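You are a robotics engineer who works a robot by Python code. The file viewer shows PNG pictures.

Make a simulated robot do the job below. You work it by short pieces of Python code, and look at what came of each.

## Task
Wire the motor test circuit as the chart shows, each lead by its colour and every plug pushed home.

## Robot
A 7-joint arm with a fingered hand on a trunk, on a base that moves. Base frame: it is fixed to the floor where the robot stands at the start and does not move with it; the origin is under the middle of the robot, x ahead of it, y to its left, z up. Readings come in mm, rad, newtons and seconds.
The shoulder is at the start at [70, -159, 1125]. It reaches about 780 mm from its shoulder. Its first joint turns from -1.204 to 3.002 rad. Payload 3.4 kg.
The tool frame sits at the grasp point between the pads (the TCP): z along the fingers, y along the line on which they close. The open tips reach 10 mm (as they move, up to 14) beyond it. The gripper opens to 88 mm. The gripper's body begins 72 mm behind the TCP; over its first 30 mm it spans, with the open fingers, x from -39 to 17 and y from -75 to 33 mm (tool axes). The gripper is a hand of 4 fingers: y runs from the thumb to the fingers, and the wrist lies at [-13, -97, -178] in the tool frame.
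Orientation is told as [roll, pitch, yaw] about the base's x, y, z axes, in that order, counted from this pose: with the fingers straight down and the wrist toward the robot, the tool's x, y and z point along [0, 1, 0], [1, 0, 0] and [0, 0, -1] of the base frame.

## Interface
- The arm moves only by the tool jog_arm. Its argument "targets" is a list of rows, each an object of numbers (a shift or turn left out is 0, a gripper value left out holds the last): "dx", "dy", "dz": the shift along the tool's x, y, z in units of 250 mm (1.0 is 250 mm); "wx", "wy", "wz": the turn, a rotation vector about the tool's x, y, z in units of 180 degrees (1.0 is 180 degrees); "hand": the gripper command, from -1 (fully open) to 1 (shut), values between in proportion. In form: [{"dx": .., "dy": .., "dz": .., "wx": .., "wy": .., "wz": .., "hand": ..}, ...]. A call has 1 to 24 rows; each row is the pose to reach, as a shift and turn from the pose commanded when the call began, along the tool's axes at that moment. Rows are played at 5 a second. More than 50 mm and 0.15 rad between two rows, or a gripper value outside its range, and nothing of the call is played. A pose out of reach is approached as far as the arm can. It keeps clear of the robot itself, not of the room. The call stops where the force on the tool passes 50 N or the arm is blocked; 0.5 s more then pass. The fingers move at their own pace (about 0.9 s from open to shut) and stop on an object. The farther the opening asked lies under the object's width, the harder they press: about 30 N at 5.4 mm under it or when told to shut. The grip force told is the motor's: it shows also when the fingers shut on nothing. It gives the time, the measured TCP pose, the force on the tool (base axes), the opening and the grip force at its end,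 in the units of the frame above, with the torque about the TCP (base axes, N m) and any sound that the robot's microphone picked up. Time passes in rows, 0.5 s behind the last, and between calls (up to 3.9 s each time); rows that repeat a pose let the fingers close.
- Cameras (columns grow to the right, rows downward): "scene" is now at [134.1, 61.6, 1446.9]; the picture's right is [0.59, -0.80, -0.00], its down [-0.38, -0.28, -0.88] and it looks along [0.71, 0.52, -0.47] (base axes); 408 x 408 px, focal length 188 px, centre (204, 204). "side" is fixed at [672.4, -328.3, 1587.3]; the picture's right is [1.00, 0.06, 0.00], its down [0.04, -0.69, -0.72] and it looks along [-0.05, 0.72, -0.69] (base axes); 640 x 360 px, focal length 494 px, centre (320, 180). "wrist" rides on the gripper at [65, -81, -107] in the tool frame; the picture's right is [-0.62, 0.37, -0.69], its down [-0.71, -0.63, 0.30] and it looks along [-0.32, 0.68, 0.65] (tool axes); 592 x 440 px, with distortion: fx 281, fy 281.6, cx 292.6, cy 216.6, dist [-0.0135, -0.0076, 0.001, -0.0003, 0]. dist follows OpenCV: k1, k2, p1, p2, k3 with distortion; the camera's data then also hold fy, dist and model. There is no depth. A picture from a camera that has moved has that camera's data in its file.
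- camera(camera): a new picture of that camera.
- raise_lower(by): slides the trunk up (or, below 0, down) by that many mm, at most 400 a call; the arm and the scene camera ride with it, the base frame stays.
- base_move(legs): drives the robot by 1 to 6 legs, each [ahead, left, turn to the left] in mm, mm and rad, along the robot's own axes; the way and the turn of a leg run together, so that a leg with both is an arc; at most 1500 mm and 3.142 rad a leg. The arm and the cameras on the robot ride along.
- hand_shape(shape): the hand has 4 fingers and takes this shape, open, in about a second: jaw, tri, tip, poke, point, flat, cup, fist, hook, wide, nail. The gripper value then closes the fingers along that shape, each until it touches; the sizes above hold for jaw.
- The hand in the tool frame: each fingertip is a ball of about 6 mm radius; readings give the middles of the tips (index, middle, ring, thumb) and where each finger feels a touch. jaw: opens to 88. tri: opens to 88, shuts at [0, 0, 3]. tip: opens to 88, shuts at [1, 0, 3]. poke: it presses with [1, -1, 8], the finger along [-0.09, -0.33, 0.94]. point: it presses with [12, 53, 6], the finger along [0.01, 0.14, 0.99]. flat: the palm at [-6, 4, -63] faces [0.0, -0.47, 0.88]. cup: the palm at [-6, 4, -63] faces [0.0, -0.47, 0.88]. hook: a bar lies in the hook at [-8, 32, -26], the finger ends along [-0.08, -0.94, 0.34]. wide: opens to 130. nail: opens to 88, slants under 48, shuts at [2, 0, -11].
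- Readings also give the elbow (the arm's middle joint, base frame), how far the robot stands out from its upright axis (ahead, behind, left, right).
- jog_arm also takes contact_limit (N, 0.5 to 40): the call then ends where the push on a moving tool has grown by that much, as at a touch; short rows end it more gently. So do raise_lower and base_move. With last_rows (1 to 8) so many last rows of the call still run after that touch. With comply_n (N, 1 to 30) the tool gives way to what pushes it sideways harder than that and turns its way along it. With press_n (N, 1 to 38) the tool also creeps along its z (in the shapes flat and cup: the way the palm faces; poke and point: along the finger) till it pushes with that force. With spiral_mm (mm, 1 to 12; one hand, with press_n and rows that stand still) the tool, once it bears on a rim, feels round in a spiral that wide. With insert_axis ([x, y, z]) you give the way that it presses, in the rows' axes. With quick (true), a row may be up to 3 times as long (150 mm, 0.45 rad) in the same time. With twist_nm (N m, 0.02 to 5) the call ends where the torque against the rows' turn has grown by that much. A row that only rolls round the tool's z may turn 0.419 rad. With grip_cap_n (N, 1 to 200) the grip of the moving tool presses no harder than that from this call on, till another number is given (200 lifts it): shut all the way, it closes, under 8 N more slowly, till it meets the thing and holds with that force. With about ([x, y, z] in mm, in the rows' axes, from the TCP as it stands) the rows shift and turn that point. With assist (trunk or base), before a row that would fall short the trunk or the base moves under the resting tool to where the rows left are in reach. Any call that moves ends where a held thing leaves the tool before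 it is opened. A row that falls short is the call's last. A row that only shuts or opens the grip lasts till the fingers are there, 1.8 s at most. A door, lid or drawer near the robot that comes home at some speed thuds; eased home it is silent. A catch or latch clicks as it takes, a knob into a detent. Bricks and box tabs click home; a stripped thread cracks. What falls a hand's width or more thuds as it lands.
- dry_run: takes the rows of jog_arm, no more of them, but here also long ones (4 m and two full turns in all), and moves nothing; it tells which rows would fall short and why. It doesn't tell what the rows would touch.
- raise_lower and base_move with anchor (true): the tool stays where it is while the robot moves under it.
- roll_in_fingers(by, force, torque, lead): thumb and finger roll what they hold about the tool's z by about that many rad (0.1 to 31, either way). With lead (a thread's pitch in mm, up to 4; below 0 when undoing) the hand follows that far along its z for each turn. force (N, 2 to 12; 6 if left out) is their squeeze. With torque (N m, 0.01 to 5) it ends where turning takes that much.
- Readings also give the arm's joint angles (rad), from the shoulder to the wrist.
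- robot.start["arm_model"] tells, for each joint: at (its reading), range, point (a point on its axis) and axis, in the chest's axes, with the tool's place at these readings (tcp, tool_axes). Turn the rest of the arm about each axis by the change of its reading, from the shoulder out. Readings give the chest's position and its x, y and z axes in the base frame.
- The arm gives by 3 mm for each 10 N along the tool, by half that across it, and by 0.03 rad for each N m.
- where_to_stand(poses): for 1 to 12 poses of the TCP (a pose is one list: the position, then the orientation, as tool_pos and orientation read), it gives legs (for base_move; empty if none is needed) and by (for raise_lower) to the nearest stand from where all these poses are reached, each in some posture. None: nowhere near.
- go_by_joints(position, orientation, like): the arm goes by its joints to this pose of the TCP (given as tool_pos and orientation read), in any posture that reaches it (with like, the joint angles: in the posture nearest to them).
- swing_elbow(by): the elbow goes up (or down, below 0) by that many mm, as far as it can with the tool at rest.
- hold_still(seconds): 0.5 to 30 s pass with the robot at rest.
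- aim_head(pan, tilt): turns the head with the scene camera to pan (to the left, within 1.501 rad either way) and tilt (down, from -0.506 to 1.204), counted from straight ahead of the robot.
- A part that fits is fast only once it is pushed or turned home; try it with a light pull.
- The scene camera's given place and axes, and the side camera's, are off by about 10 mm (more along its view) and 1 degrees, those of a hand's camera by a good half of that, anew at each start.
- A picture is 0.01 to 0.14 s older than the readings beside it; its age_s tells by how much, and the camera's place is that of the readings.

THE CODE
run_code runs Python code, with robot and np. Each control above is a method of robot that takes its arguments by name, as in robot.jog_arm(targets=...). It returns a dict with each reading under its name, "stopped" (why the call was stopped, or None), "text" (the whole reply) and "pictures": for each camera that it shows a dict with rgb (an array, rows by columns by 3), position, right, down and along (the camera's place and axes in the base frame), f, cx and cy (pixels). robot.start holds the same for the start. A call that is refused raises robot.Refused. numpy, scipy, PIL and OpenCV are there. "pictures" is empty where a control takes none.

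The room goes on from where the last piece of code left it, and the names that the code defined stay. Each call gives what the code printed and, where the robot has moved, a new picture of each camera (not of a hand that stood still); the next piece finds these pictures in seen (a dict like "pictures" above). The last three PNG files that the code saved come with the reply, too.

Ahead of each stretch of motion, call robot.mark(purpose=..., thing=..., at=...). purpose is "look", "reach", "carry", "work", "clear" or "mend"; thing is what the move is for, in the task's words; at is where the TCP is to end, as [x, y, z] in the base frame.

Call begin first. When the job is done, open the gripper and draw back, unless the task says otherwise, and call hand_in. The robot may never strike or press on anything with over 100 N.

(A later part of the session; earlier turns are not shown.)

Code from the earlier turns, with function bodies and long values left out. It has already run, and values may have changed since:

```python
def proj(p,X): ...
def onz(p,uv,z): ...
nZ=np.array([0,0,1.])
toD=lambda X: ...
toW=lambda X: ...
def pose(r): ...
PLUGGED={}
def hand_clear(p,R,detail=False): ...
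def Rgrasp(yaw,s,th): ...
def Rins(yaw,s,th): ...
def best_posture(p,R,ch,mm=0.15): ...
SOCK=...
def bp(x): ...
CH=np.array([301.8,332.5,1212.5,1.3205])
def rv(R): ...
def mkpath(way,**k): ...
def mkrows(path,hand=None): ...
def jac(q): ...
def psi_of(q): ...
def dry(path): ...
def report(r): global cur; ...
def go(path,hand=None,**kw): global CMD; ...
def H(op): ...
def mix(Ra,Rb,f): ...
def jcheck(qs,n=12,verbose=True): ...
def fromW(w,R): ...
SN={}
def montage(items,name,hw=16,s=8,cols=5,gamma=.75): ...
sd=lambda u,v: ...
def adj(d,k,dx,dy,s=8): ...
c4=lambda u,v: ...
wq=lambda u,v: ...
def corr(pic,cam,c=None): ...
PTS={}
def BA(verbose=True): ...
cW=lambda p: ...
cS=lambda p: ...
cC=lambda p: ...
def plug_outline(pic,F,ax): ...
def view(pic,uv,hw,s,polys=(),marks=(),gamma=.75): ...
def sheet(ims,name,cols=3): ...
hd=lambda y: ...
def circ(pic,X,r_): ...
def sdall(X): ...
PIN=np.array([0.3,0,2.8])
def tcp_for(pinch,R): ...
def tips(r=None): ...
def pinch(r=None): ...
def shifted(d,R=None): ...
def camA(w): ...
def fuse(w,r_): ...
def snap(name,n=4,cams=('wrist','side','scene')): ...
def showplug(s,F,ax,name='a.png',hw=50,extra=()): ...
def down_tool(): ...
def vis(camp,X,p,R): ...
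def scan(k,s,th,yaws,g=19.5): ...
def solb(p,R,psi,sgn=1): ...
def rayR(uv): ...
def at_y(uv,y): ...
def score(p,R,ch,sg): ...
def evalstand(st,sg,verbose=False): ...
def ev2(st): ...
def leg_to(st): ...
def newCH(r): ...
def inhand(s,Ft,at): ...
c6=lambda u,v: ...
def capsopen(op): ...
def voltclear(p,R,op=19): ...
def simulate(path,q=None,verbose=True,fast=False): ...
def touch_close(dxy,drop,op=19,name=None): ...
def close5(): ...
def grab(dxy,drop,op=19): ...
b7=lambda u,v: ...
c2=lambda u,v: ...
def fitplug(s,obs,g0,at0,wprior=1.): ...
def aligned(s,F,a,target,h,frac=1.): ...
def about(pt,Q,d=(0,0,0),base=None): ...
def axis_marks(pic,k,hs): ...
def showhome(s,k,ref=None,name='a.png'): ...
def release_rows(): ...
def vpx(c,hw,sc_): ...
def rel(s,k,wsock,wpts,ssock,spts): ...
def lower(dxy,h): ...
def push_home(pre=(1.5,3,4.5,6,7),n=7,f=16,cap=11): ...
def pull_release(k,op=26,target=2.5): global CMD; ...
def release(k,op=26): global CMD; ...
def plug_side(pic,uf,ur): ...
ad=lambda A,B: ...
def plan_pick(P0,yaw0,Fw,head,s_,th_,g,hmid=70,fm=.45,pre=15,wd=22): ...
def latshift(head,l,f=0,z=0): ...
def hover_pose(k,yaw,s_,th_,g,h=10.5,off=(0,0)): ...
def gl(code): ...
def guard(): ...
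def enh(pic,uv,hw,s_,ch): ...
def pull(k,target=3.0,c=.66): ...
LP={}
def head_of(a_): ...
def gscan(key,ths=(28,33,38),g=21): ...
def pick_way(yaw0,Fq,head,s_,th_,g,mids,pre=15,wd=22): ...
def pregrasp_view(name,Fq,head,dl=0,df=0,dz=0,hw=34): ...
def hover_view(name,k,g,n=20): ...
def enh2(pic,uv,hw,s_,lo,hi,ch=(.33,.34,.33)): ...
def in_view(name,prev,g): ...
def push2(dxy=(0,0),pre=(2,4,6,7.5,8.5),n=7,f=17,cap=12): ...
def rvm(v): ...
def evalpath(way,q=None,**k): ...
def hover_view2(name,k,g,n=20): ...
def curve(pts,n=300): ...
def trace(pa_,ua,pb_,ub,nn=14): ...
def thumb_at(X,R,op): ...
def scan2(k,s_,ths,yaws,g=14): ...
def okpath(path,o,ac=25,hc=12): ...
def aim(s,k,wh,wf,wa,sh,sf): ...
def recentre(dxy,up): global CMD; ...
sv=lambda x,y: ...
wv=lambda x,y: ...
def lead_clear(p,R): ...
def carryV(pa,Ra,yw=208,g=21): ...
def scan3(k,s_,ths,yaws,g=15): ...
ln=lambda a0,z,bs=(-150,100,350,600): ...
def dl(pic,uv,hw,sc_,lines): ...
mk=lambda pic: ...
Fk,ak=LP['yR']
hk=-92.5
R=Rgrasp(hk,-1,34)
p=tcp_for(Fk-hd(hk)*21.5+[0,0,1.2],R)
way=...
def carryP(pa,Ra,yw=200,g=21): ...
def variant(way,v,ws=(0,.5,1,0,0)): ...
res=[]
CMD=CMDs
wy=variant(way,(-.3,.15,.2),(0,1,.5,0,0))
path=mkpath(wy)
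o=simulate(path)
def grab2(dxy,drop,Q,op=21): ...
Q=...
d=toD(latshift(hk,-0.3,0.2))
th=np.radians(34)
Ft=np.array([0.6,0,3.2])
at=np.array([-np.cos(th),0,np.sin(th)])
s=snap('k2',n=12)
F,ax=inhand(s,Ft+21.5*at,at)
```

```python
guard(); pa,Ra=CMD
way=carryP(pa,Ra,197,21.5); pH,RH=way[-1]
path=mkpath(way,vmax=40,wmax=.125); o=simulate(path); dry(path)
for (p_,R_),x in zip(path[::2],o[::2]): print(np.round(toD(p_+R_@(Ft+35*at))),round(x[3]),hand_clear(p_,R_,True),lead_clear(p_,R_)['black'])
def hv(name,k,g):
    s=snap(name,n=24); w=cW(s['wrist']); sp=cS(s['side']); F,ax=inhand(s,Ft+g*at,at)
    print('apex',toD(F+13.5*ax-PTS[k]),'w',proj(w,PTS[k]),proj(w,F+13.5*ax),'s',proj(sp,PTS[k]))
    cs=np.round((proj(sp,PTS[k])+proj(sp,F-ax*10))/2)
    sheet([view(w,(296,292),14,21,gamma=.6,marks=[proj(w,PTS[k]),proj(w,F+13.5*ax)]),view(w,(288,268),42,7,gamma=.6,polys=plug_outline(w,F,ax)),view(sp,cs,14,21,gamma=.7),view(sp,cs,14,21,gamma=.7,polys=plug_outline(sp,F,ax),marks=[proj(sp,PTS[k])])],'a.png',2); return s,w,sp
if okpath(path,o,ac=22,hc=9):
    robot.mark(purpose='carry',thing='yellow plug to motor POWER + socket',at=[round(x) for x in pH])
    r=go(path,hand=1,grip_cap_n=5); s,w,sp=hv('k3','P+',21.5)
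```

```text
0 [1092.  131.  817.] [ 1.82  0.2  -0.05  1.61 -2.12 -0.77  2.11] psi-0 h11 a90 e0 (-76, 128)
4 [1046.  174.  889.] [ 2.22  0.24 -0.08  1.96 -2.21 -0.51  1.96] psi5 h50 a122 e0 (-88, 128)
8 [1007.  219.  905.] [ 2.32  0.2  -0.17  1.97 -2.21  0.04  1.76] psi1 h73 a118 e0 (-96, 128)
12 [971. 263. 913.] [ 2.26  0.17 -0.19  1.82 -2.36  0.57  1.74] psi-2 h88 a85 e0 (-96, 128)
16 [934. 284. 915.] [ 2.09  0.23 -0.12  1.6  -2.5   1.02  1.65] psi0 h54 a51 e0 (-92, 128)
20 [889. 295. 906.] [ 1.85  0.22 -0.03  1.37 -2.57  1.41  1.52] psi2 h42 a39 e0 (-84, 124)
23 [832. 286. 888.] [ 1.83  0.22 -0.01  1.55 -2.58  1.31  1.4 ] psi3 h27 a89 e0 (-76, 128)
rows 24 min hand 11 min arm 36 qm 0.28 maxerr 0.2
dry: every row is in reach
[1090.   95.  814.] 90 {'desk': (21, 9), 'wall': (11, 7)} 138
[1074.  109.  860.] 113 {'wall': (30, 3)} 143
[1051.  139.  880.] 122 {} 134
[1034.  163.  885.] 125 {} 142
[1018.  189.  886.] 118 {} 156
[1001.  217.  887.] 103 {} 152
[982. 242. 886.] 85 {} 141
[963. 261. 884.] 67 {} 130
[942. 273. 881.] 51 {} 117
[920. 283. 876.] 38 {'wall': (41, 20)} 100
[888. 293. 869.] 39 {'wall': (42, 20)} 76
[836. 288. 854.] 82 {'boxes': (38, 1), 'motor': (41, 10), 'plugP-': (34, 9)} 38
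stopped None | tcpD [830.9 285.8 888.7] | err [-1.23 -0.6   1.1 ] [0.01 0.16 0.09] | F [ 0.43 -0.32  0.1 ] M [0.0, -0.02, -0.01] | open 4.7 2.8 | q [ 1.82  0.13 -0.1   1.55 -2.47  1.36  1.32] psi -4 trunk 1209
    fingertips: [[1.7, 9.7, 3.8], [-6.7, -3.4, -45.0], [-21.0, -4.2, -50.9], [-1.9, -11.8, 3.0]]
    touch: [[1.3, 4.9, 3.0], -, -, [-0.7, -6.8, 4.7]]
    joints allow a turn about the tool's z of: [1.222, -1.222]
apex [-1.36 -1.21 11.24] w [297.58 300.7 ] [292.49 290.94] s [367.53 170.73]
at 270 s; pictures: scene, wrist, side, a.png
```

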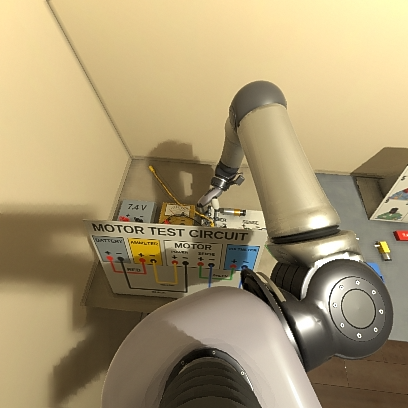

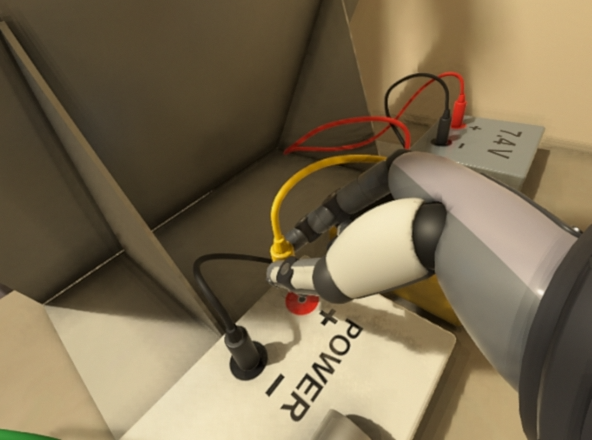

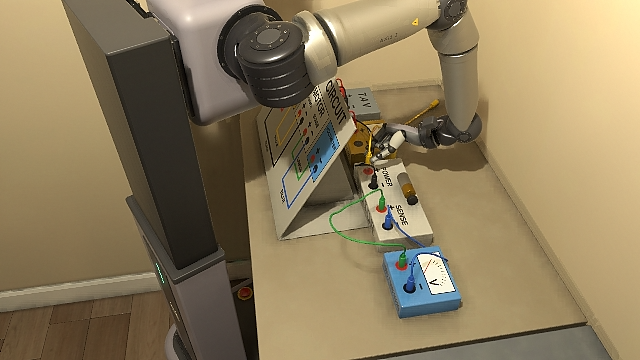

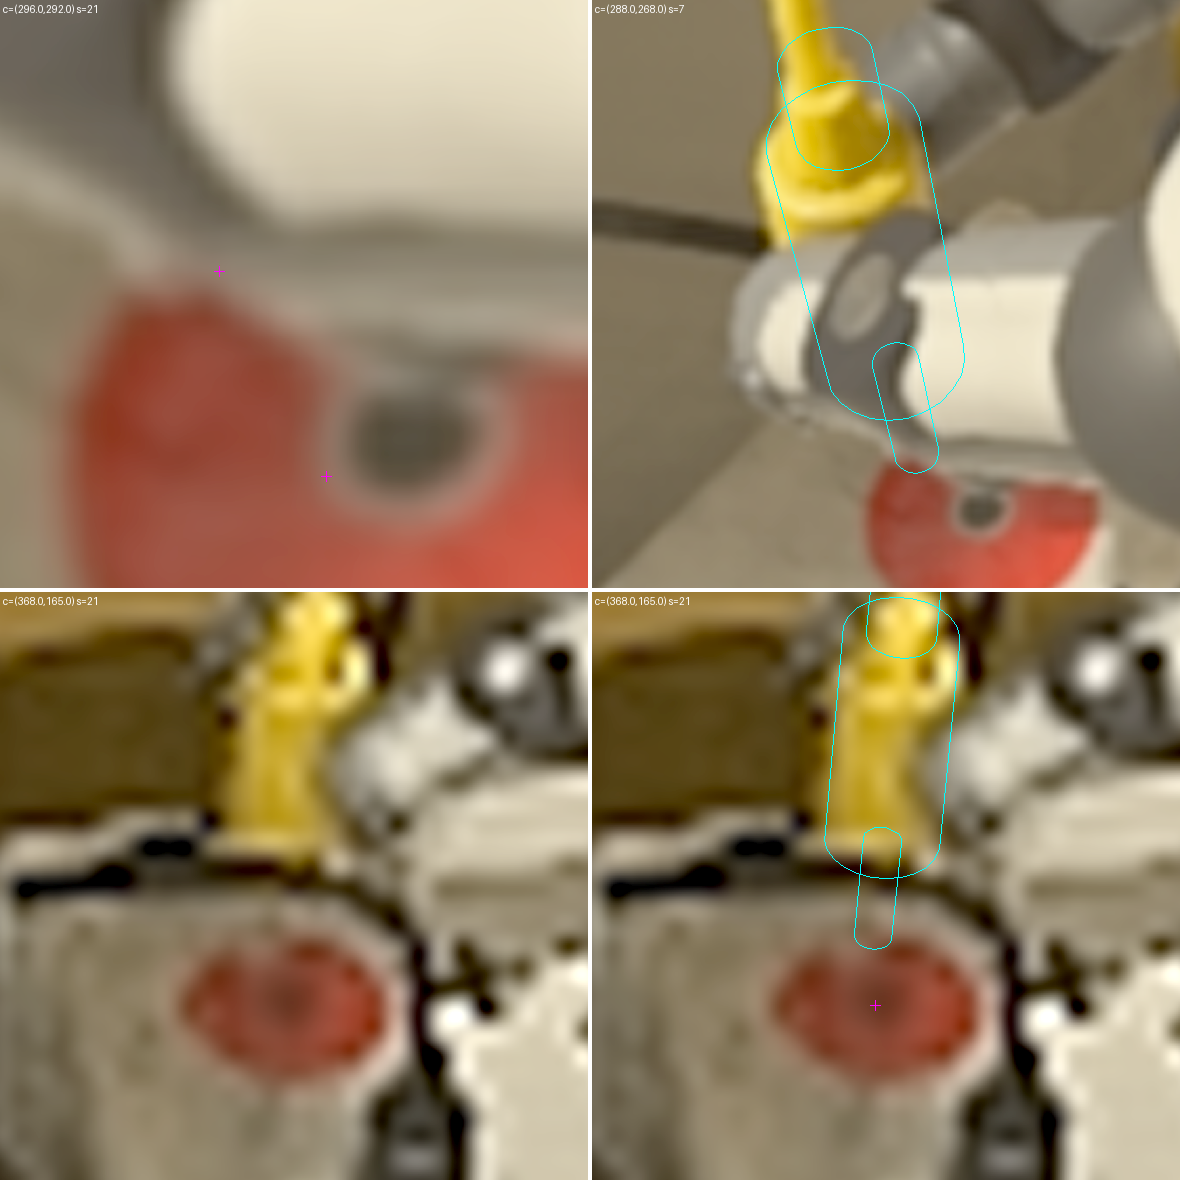

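```python
s=snap('k3',n=40,cams=('wrist','side')); w=cW(s['wrist']); sp=cS(s['side']); s0=cS(SN['k2']['side'])
df={'rgb':np.clip(128+2*(sp['rgb'].astype(float)-s0['rgb']*(sp['rgb'][175:182,360:366].mean()/s0['rgb'][175:182,360:366].mean())),0,255).astype(np.uint8)}
sheet([view(sp,(368,163),12,16,gamma=.9),enh(sp,(368,167),8,24,[0,1,0]),view(df,(368,167),8,24,gamma=1),view(w,(281,247),16,12,gamma=1.1),view(cW(SN['d3b']['wrist']),(281,247),16,12,gamma=1),view(cW(SN['k2']['wrist']),(281,247),16,12,gamma=.7)],'a.png',3)
```

```text
at 270 s; pictures: a.png
```

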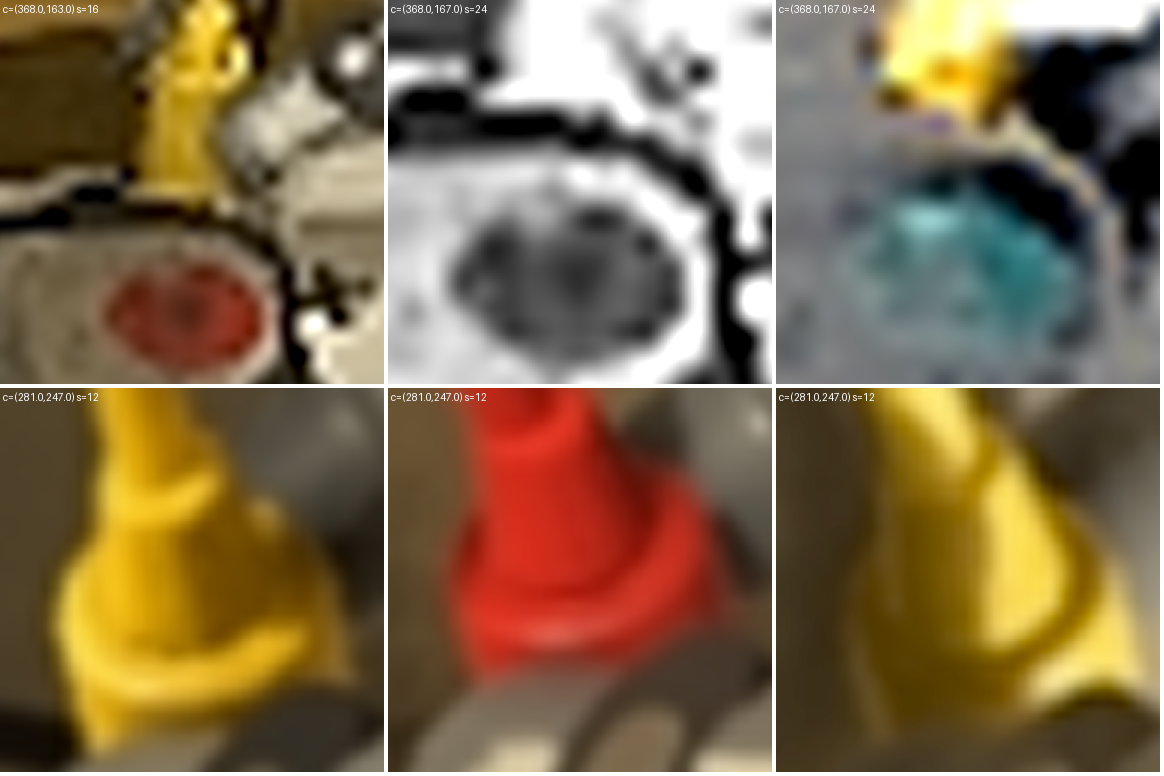

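```python
k='P+'; wh=np.array([301.5,299.]); sh=np.array([367.7,170.6]); Xr=rel(s,k,wh,[(281.3,249.5)],sh,[(368.85,154.7)])[0]
os_=proj(sp,PTS[k])-sh; ow=proj(w,PTS[k])-wh; print('pinch',toD(pinch(s['r'])-PTS[k]),'wrist hole on plane',toD(onz(w,wh,840.3)-PTS[k]))
ims=[]
for ta,tb in((-4.5,0),(-4.5,2.5),(-6,-1)):
    a_=toW([np.tan(np.radians(ta)),np.tan(np.radians(tb)),-1]); a_/=np.linalg.norm(a_); Fq=Xr+a_*27
    print(ta,tb,'side ball',proj(sp,Fq+a_*11.5)-os_,'wrist ball',proj(w,Fq+a_*11.5)-ow,'cone',proj(w,Xr-a_*8)-ow,'apex',toD(Fq+a_*13.5-PTS[k]))
    ims.append(view(sp,(368,162),14,14,gamma=.7,polys=[q_-os_ for q_ in plug_outline(sp,Fq,a_)]))
sheet(ims,'a.png',3)
```

```text
offsets [-3.92  1.7 ] [-0.17  0.13]
[-2.16 -4.49 50.7 ] [0.01 0.01]
pinch [-0.75 -2.2  45.54] wrist hole on plane [1.38 2.45 0.02]
-4.5 0 side ball [366.33 168.14] wrist ball [288.25 289.06] cone [279.54 239.47] apex [-5.34 -4.49 10.32]
-4.5 2.5 side ball [366.13 167.62] wrist ball [289.94 287.15] cone [279.1  239.89] apex [-5.34 -2.73 10.36]
-6 -1 side ball [365.97 168.36] wrist ball [286.35 288.97] cone [280.02 239.48] apex [-6.4  -5.19 10.43]
at 270 s; pictures: a.png
```

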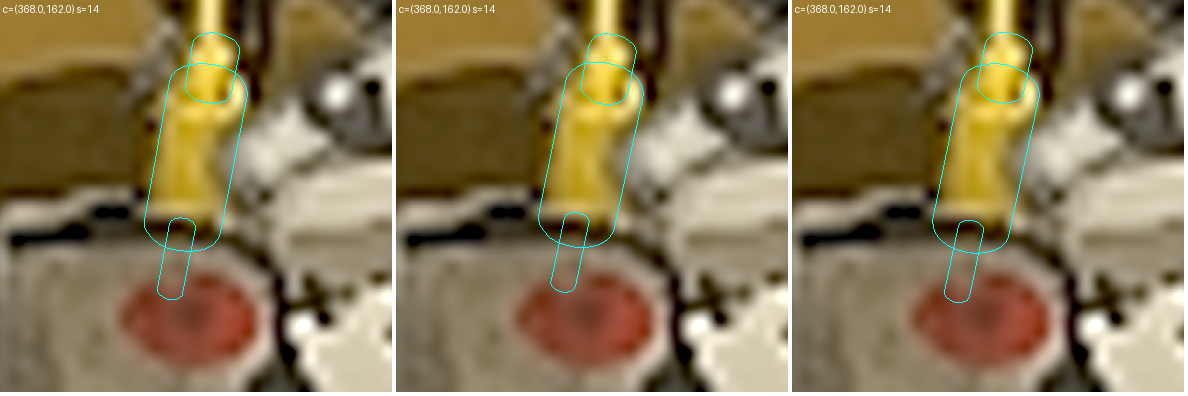

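```python
robot.mark(purpose='carry',thing='yellow plug into motor POWER + socket',at=[round(x) for x in CMD[0]+toW([2,4,-20])])
a_=toW([np.tan(np.radians(-4.2)),np.tan(np.radians(.7)),-1]); a_/=np.linalg.norm(a_)
apx=PTS[k]+toW([-5.1+1.4,-4.0+2.4,10.3])+(CMD[0]-pose(s['r'])[0])
tg=about(apx,rvm(np.cross(a_,-nZ)*.9),toW([4.6,3.7,-6.5]))
r=go([(CMD[0]+(tg[0]-CMD[0])*f_,mix(CMD[1],tg[1],f_)) for f_ in(.35,.8,1)],hand=1)
s=snap('k4',n=36); w=cW(s['wrist']); sp=cS(s['side']); F,ax=inhand(s,Ft+21.5*at,at)
print(proj(w,PTS[k]))
sheet([view(w,(294,292),14,21,gamma=.8,marks=[proj(w,PTS[k])]),view(w,(288,268),42,7,gamma=.7),view(sp,(368,165),14,21,gamma=.8),enh(sp,(368,167),8,36,[0,1,0])],'a.png',2)
```

```text
stopped None | tcpD [833.47 288.53 881.6 ] | err [-0.79 -1.97  0.25] [0.06 0.53 0.13] | F [ 0.56  0.58 -0.3 ] M [-0.01, -0.03, -0.01] | open 4.7 2.8 | q [ 1.84  0.11 -0.1   1.57 -2.45  1.3   1.3 ] psi -4 trunk 1209
    fingertips: [[1.7, 9.7, 3.8], [-6.7, -3.4, -45.0], [-21.0, -4.2, -50.9], [-1.9, -11.8, 3.0]]
    touch: [[2.0, 5.0, 3.8], -, -, [-2.3, -8.0, 3.5]]
    joints allow a turn about the tool's z of: [1.222, -1.222]
[289.01 293.33]
at 272 s; pictures: scene, wrist, side, a.png
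```

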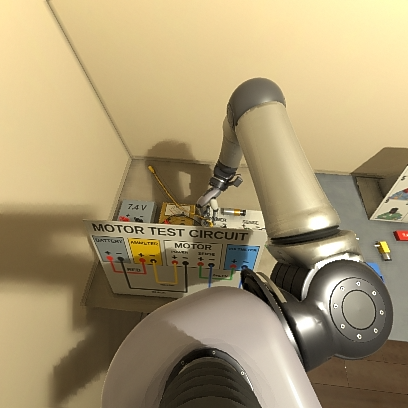

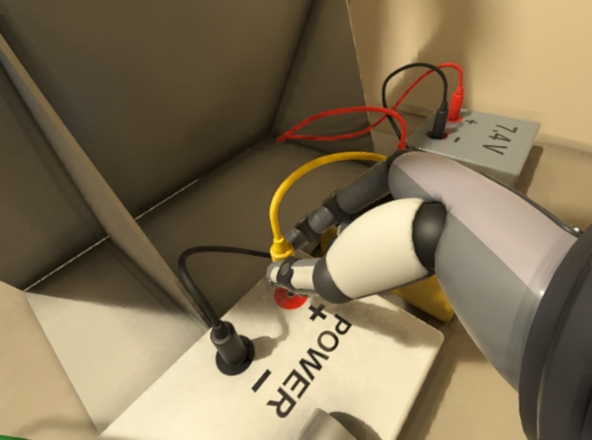

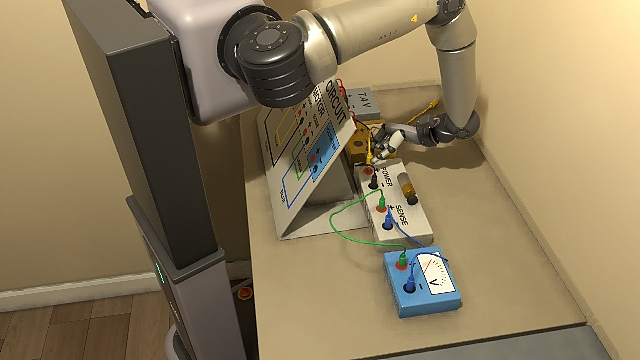

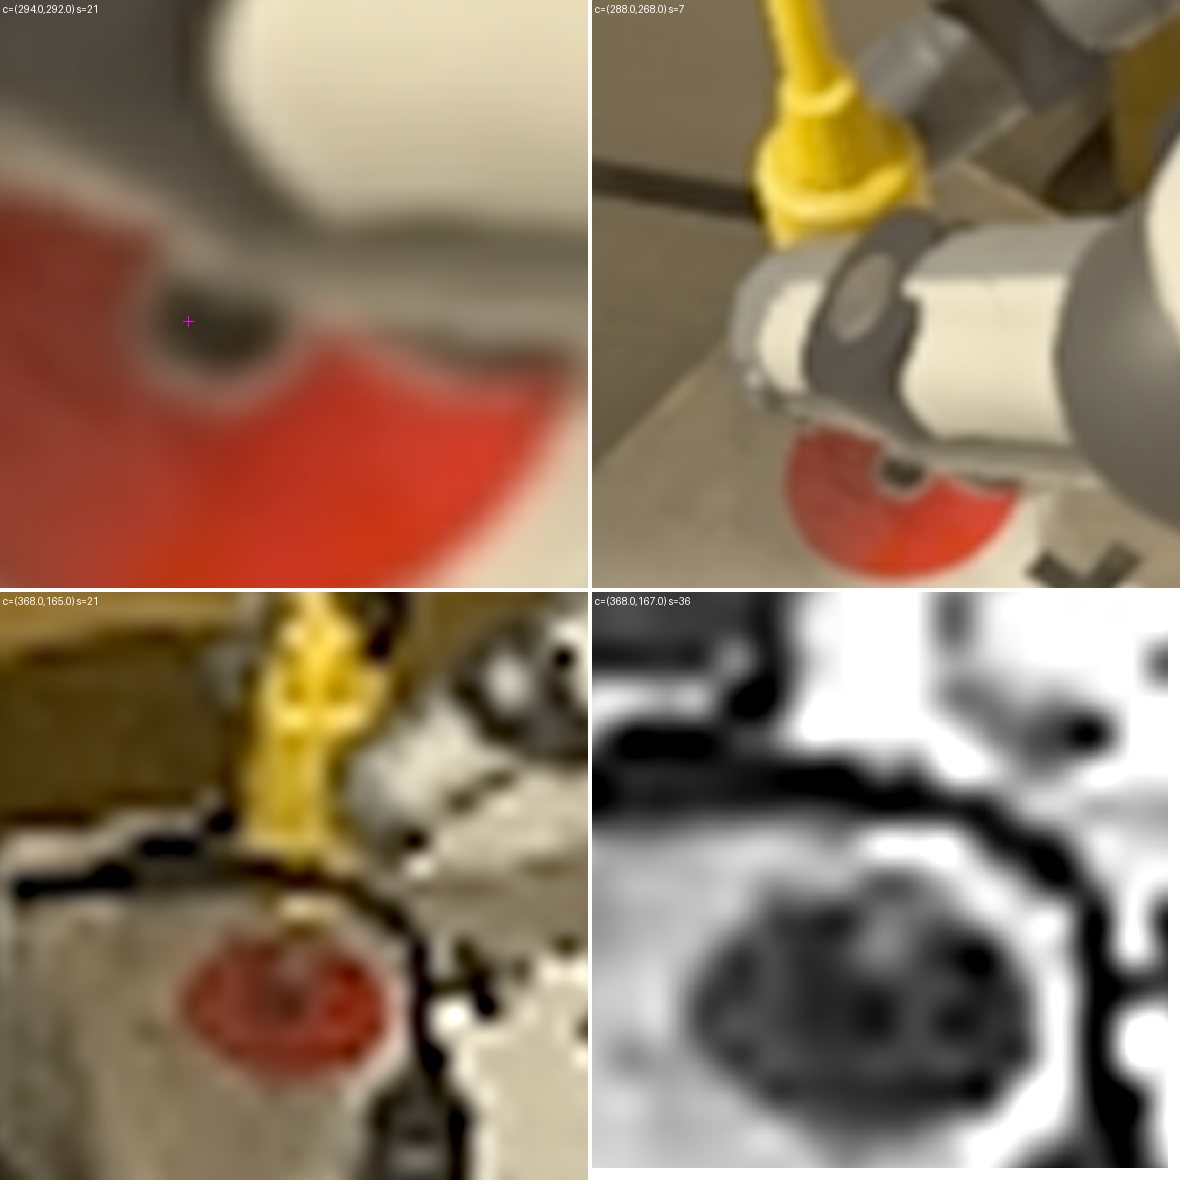

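```python
wh=np.array([290.3,293.1]); X_=rel(s,k,wh,[(289.3,288.7),(281.3,249.5)],sh,[(368.05,168.9),(369.1,155.7)]); e_=toD(X_[0]-PTS[k]); print('pinch',toD(pinch(s['r'])-PTS[k]),'wrist hole on plane',toD(onz(w,wh,840.3)-PTS[k]))
c_=-.7*e_[:2]; print(c_)
if np.linalg.norm(c_)<2:
    z0=pinch()[2]
    r=go([shifted(toW([c_[0],c_[1],-z])) for z in(1,2.4,3.8,5.4,7,8.8,10.6,12.2)],hand=1,contact_limit=3); print('down',z0-pinch()[2])
    s=snap('k5',n=16); w=cW(s['wrist']); sp=cS(s['side']); print('pinch',toD(pinch(s['r'])-PTS[k]))
    sheet([view(w,(288,268),42,7,gamma=.7),view(sp,(368,165),14,21,gamma=.7,polys=[q_-os_ for q_ in plug_outline(sp,PTS[k]+[0,0,9],-nZ)])],'a.png',2)
```

```text
offsets [-1.29  0.23] [-0.17  0.13]
[ 0.24 -0.36  5.53] [0.13 0.13]
[ 0.09 -0.39 43.8 ] [0.19 0.19]
pinch [ 1.23  0.26 38.4 ] wrist hole on plane [0.58 0.61 0.02]
[-0.17  0.25]
stopped stopped in row 8: the force on the tool changed by as much as was asked; the commanded pose now lies on the row's line, as far along as the tool got | tcpD [833.67 288.48 872.1 ] | err [0. 0. 0.] [0. 0. 0.] | F [-0.31  0.39  0.2 ] M [0.02, -0.03, 0.01] | open 6.0 3.4 | q [ 1.81  0.11 -0.1   1.55 -2.45  1.29  1.3 ] psi -5 trunk 1209
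    fingertips: [[1.7, 9.7, 3.8], [-6.7, -3.4, -45.0], [-19.9, -5.3, -51.7], [-1.8, -10.7, 1.7]]
    touch: [[0.9, 5.0, 3.9], -, -, [-1.6, -7.4, 3.3]]
    joints allow a turn about the tool's z of: [1.222, -1.222]
    stopped in row 8: the force on the tool changed by as much as was asked; the commanded pose now lies on the row's line, as far along as the tool got
down 9.091919476473095
pinch [ 1.81  1.62 30.76]
at 274 s; pictures: scene, wrist, side, a.png
```

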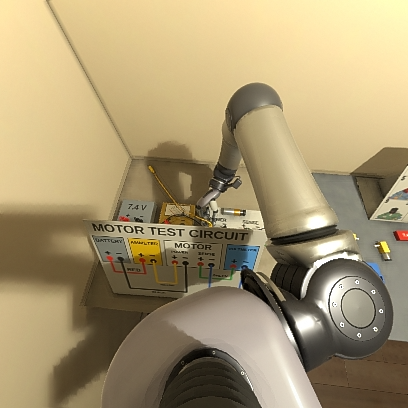

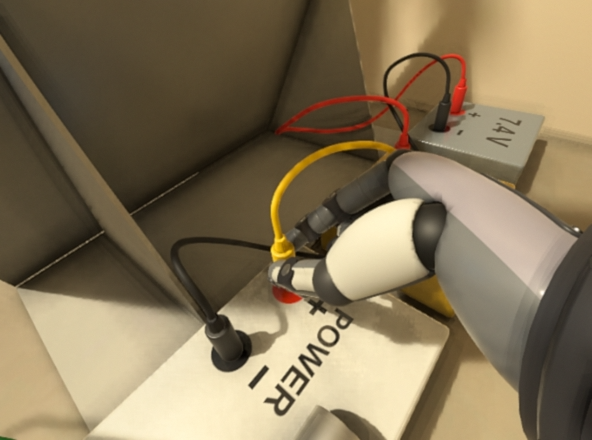

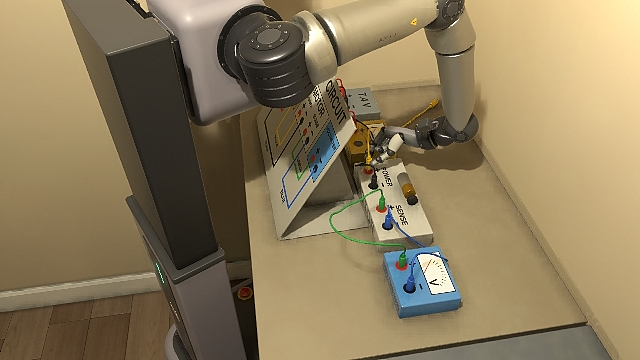

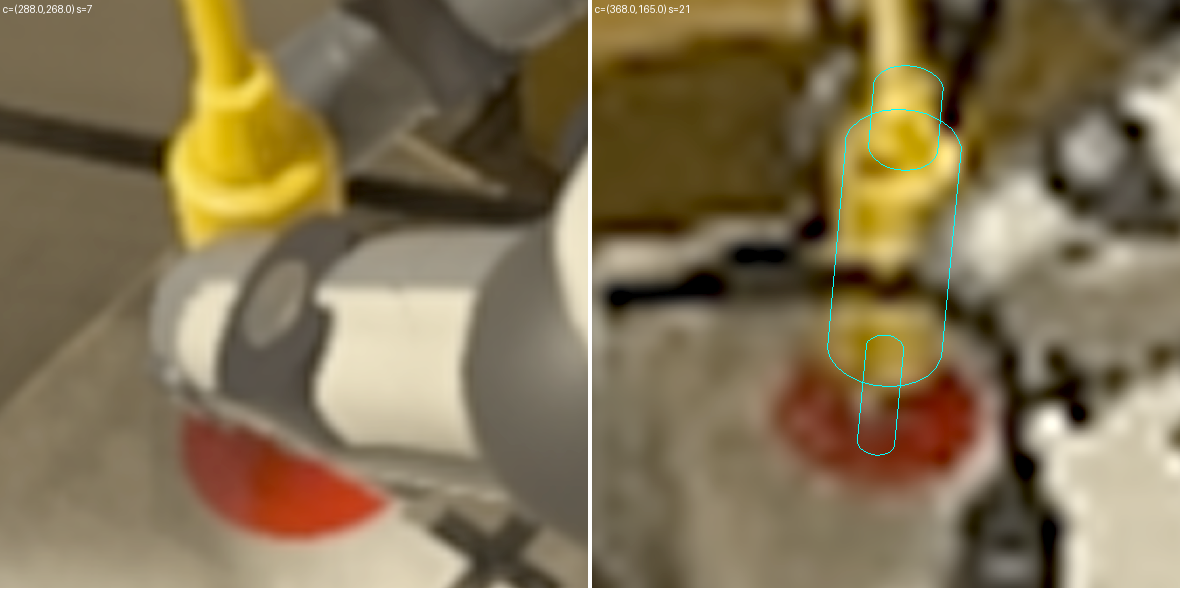

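```python
robot.mark(purpose='work',thing='yellow plug, push home in motor POWER +',at=[round(x) for x in CMD[0]+[0,0,-10]])
r=push2((-0.5,-0.3),pre=(1.5,3,4.2,5),n=2,f=5,cap=5); print('pinch',toD(pinch()-PTS[k]))
r=recentre((-0.9,-0.7),1.5); print('pinch',toD(pinch()-PTS[k]))
s=snap('k6',n=12); w=cW(s['wrist']); sp=cS(s['side'])
sheet([view(w,(288,268),42,7,gamma=.7,polys=plug_outline(w,PTS[k]+toW([.6,.6,6]),-nZ)),view(sp,(368,165),14,21,gamma=.7,polys=[q_-os_ for q_ in plug_outline(sp,PTS[k]+[0,0,6],-nZ)])],'a.png',2)
```

```text
stopped None | tcpD [835.21 289.63 869.5 ] | err [0. 0. 0.] [0. 0. 0.] | F [0.22 0.46 3.5 ] M [0.01, 0.0, -0.02] | open 4.4 4.7 | q [ 1.8   0.11 -0.1   1.53 -2.44  1.3   1.29] psi -5 trunk 1209
    mean force: [-0.25, 0.45, 3.08]
    fingertips: [[1.7, 9.7, 3.8], [-6.7, -3.4, -47.0], [-21.4, -3.9, -52.4], [-1.8, -10.7, 1.7]]
    touch: [[-0.3, 5.3, 3.9], -, -, [-1.4, -6.5, 3.6]]
    joints allow a turn about the tool's z of: [1.222, -1.222]
pinch [ 3.55  2.81 27.53]
stopped None | tcpD [832.66 287.4  869.4 ] | err [-1.65 -1.53 -1.6 ] [ 0.03 -0.11  0.  ] | F [ 0.58 -0.15  0.8 ] M [0.01, 0.03, -0.02] | open 8.6 5.9 | q [ 1.8   0.11 -0.1   1.54 -2.44  1.29  1.29] psi -5 trunk 1209
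    mean force: [0.24, 0.19, 0.06]
    fingertips: [[0.4, 9.5, 2.8], [-7.3, -2.6, -49.3], [-20.4, -4.3, -55.1], [-0.4, -10.1, 2.3]]
    touch: [[0.7, 7.1, 2.6], -, -, [0.6, -6.5, 3.8]]
    joints allow a turn about the tool's z of: [1.222, -1.222]
pinch [ 1.07  0.82 27.58]
at 279 s; pictures: scene, wrist, side, a.png
```

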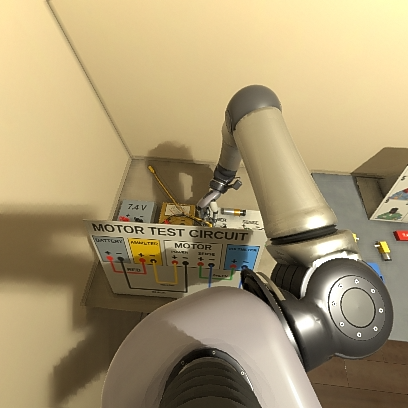

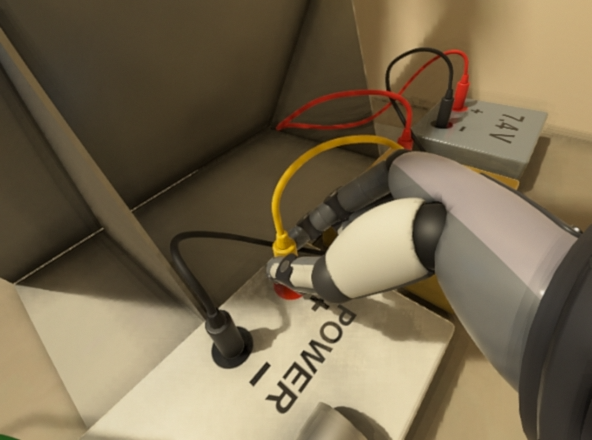

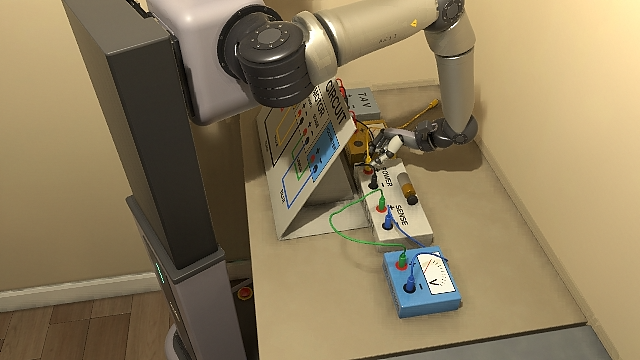

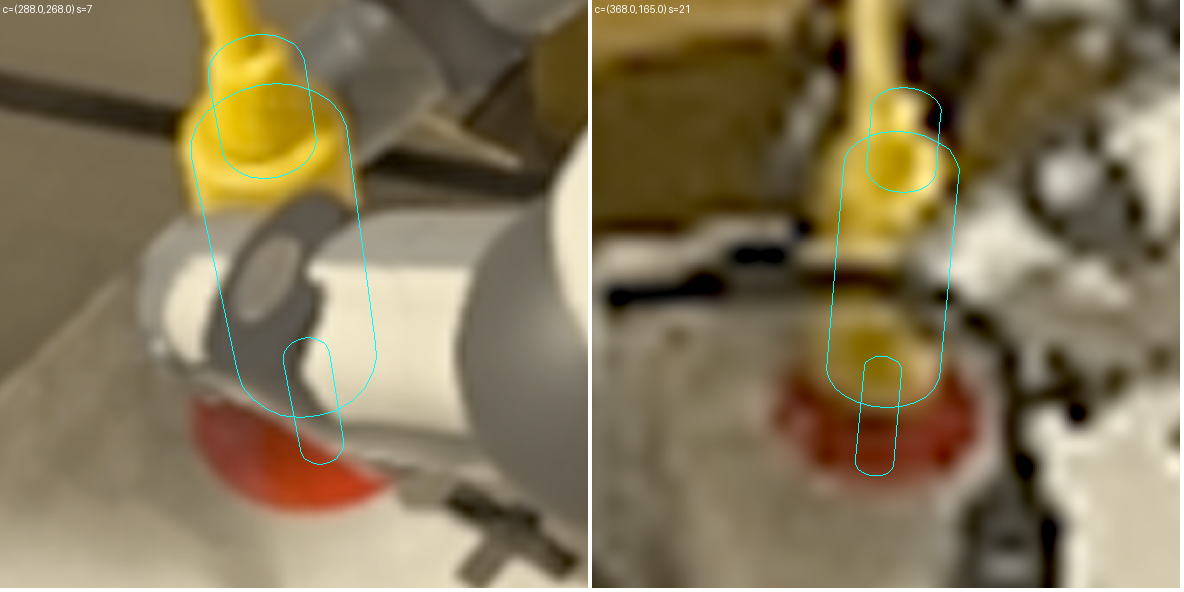

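```python
r=push2((-0.5,-0.2),pre=(1.5,3,4.5,6,7),n=7,f=16,cap=11)
s=snap('k7',n=6); print(pinch(s['r'])[2]-840.3); showhome(s,'P+')
if 'snap' in r['text']: r=pull('P+',target=5,c=.72)
```

```text
stopped None | tcpD [833.06 288.54 858.  ] | err [0. 0. 0.] [0. 0. 0.] | F [ 1.91 -0.19 13.9 ] M [-0.02, 0.02, 0.0] | open 8.7 11.0 | q [ 1.76  0.11 -0.1   1.5  -2.44  1.29  1.29] psi -5 trunk 1209
    mean force: [1.89, 0.35, 12.69]
    fingertips: [[0.7, 8.8, 2.8], [-7.4, -2.2, -49.2], [-20.9, -3.0, -55.3], [2.1, -9.6, 2.1]]
    touch: [[0.7, 5.8, 3.0], -, -, [2.4, -6.0, 2.1]]
    joints allow a turn about the tool's z of: [1.222, -1.222]
    heard: snap
17.654400459522662
stopped None | tcpD [830.99 287.73 867.5 ] | err [-2.07 -0.8  -4.11] [-0.19 -0.18  0.23] | F [ 0.54 -1.9  -1.2 ] M [-0.04, 0.0, -0.02] | open 7.9 6.8 | q [ 1.8   0.1  -0.1   1.54 -2.44  1.29  1.28] psi -5 trunk 1209
    mean force: [0.43, -0.5, -0.63]
    fingertips: [[1.9, 10.3, 3.1], [-7.4, -2.2, -49.2], [-20.9, -3.0, -55.3], [-4.3, -10.0, 2.3]]
    touch: [[0.8, 6.1, 3.3], -, -, [-2.6, -6.1, 3.4]]
    joints allow a turn about the tool's z of: [1.222, -1.222]
up 13.6 pinch height 24.2
at 284 s; pictures: scene, wrist, side, a.png, b.png
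```

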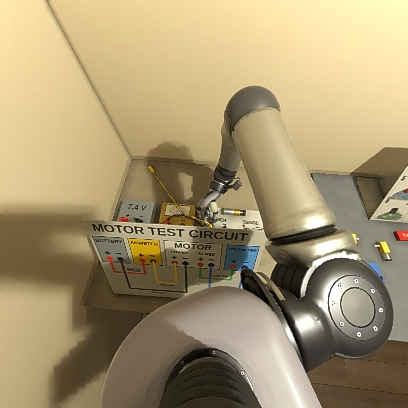

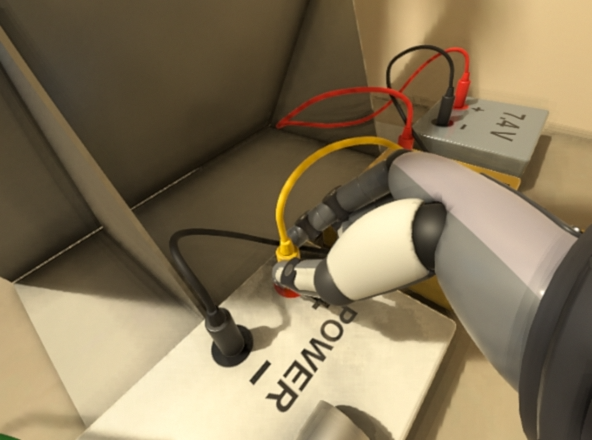

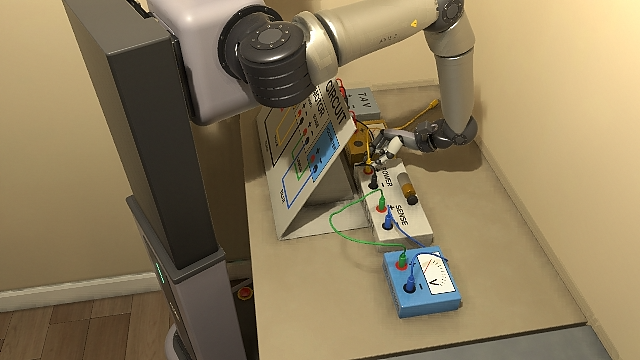

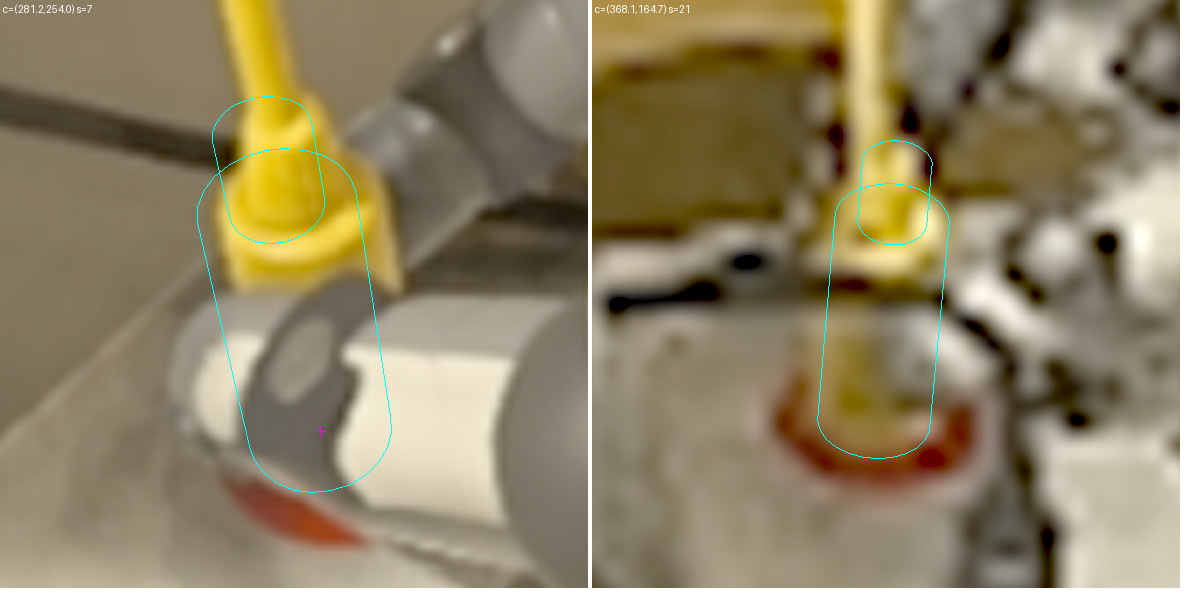

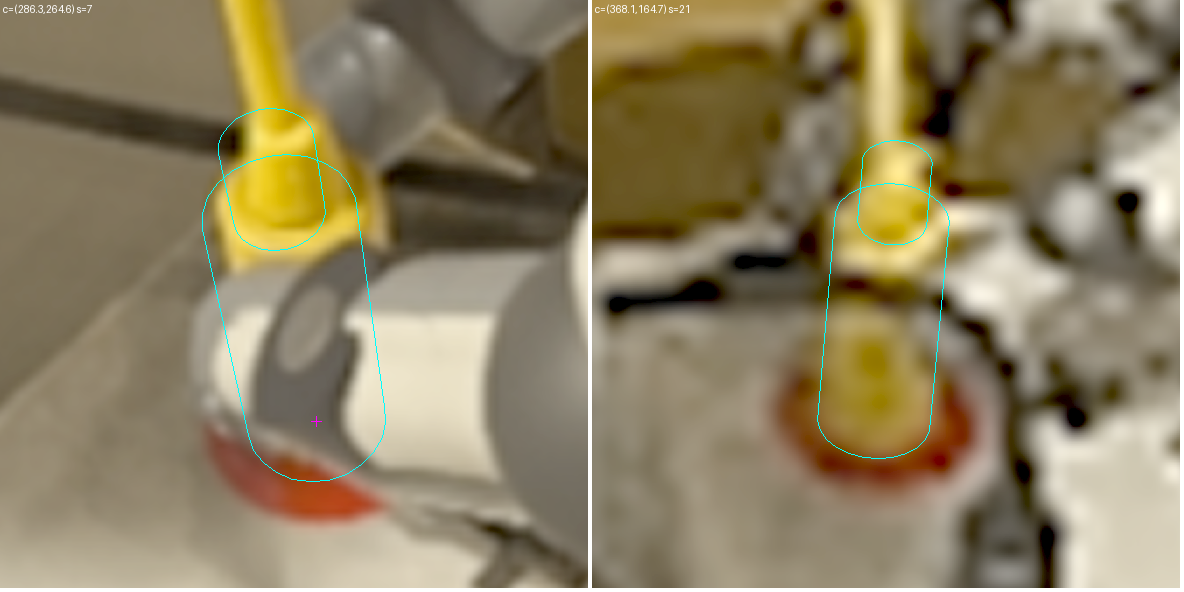

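```python
guard(); PLUGGED['P+']=SOCK['P+']
s=snap('l0',n=20); sp=cS(s['side']); sc=cC(s['scene'])
sheet([view(sp,(435,103),14,21,gamma=.8),view(sc,(153,171),14,21,gamma=.8),view(sp,(400,130),50,6,gamma=.8),view(sc,(180,195),40,7.4,gamma=.8)],'a.png',2)
```

```text
at 284 s; pictures: a.png
```

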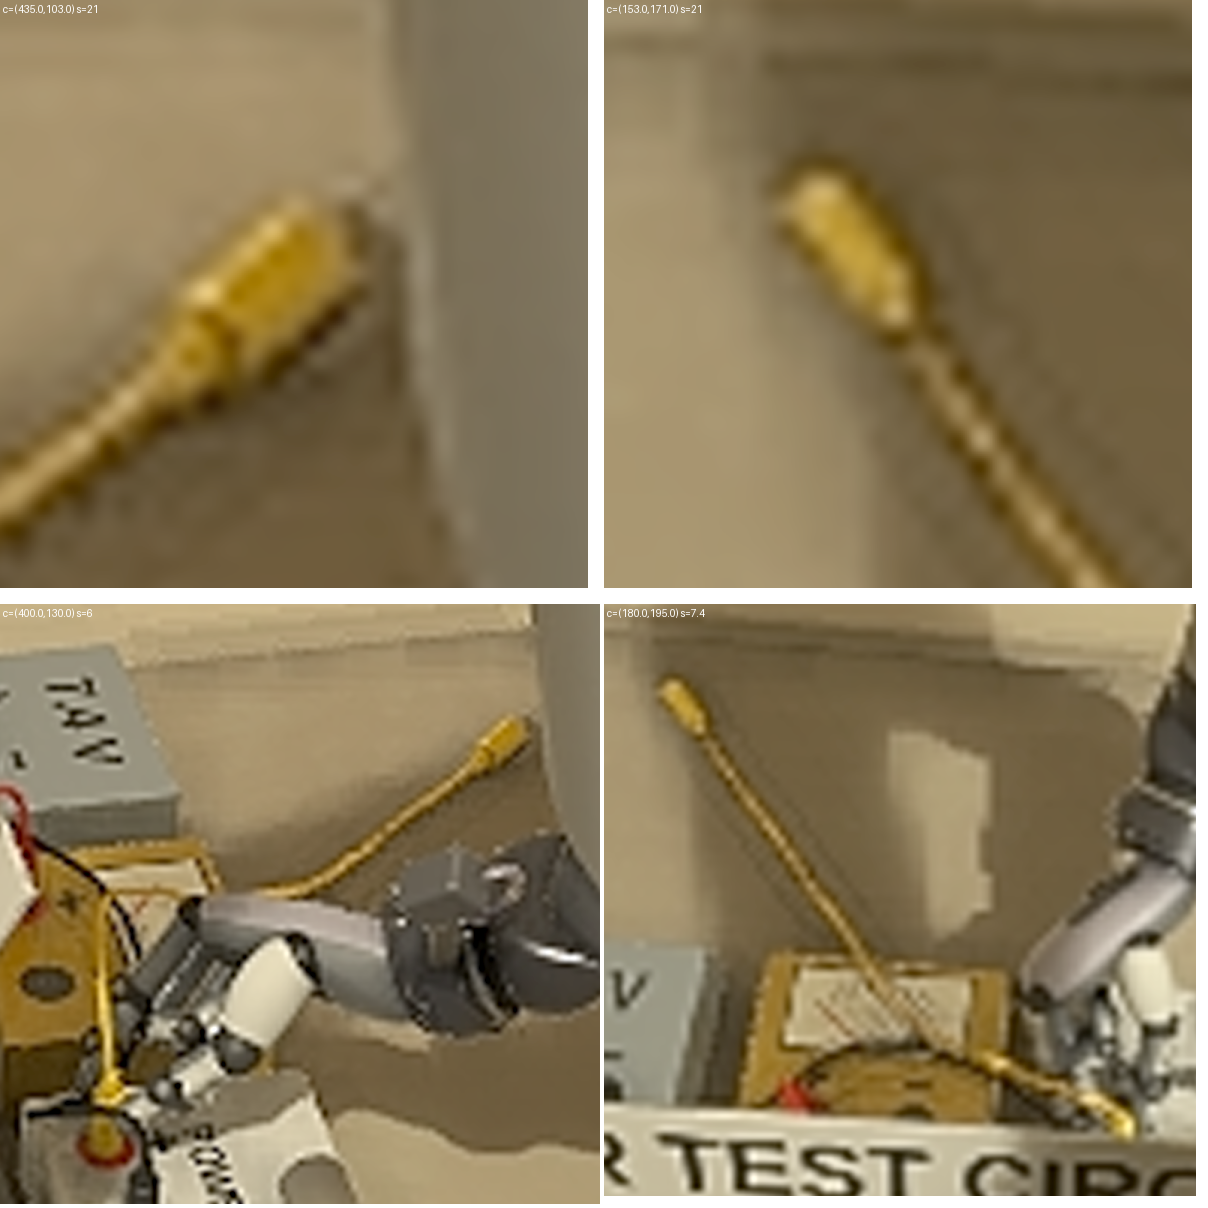

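```python
LP['yL']=plug_side(sp,(436.2,100.05),(431.1,104.6)); plug_side(sc,(148.9,166),(152.4,170.7))
print('lead',[toD(onz(sp,uv,802.5)) for uv in((425,110),(418,115),(410,122))])
gscan('yL',(33,38,44))
Fk,ak=LP['yL']; hk=head_of(ak)
sheet([view(sp,(435,103),14,21,gamma=.8,polys=plug_outline(sp,Fk,ak))],'a.png')
for s_ in(1,-1): print(s_,ad(CMD[1],Rgrasp(hk,s_,35)),[(y,ad(Rgrasp(hk,s_,35),Rins(y,s_,35))) for y in(140,155,170,185)])
```

```text
front [1101.71  561.45  806.3 ] len 27.7 heading 39.7
front [1100.46  561.51  806.3 ] len 30.2 heading 40.2
lead [array([1057.93,  528.22,  802.5 ]), array([1031.9 ,  510.36,  802.5 ]), array([1001.13,  485.17,  802.5 ])]
yL 1 33 {'desk': (13, 1), 'wall': (30, 18)} c-5 psi64 d569 rngNone cam [1022.  612.  935.]
yL 1 38 {'desk': (9, 1), 'wall': (38, 18)} c7 psi52 d563 rngNone cam [1014.  604.  934.]
yL 1 44 {'desk': (5, 1), 'boxes': (36, 17), 'plugB-': (44, 20)} c9 psi48 d558 rngNone cam [1003.  596.  931.]
yL -1 33 {'desk': (13, 8), 'wall': (24, 20)} None cam [1055.  407.  867.]
yL -1 38 {'desk': (12, 8), 'wall': (35, 20)} c31 psi4 d568 rng(-28, 72) cam [1052.  404.  857.]
yL -1 44 {'desk': (11, 8)} c39 psi8 d559 rng(-24, 72) cam [1048.  401.  844.]
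1 157 [(140, 114), (155, 107), (170, 100), (185, 95)]
-1 91 [(140, 114), (155, 107), (170, 100), (185, 95)]
at 284 s; pictures: a.png
```

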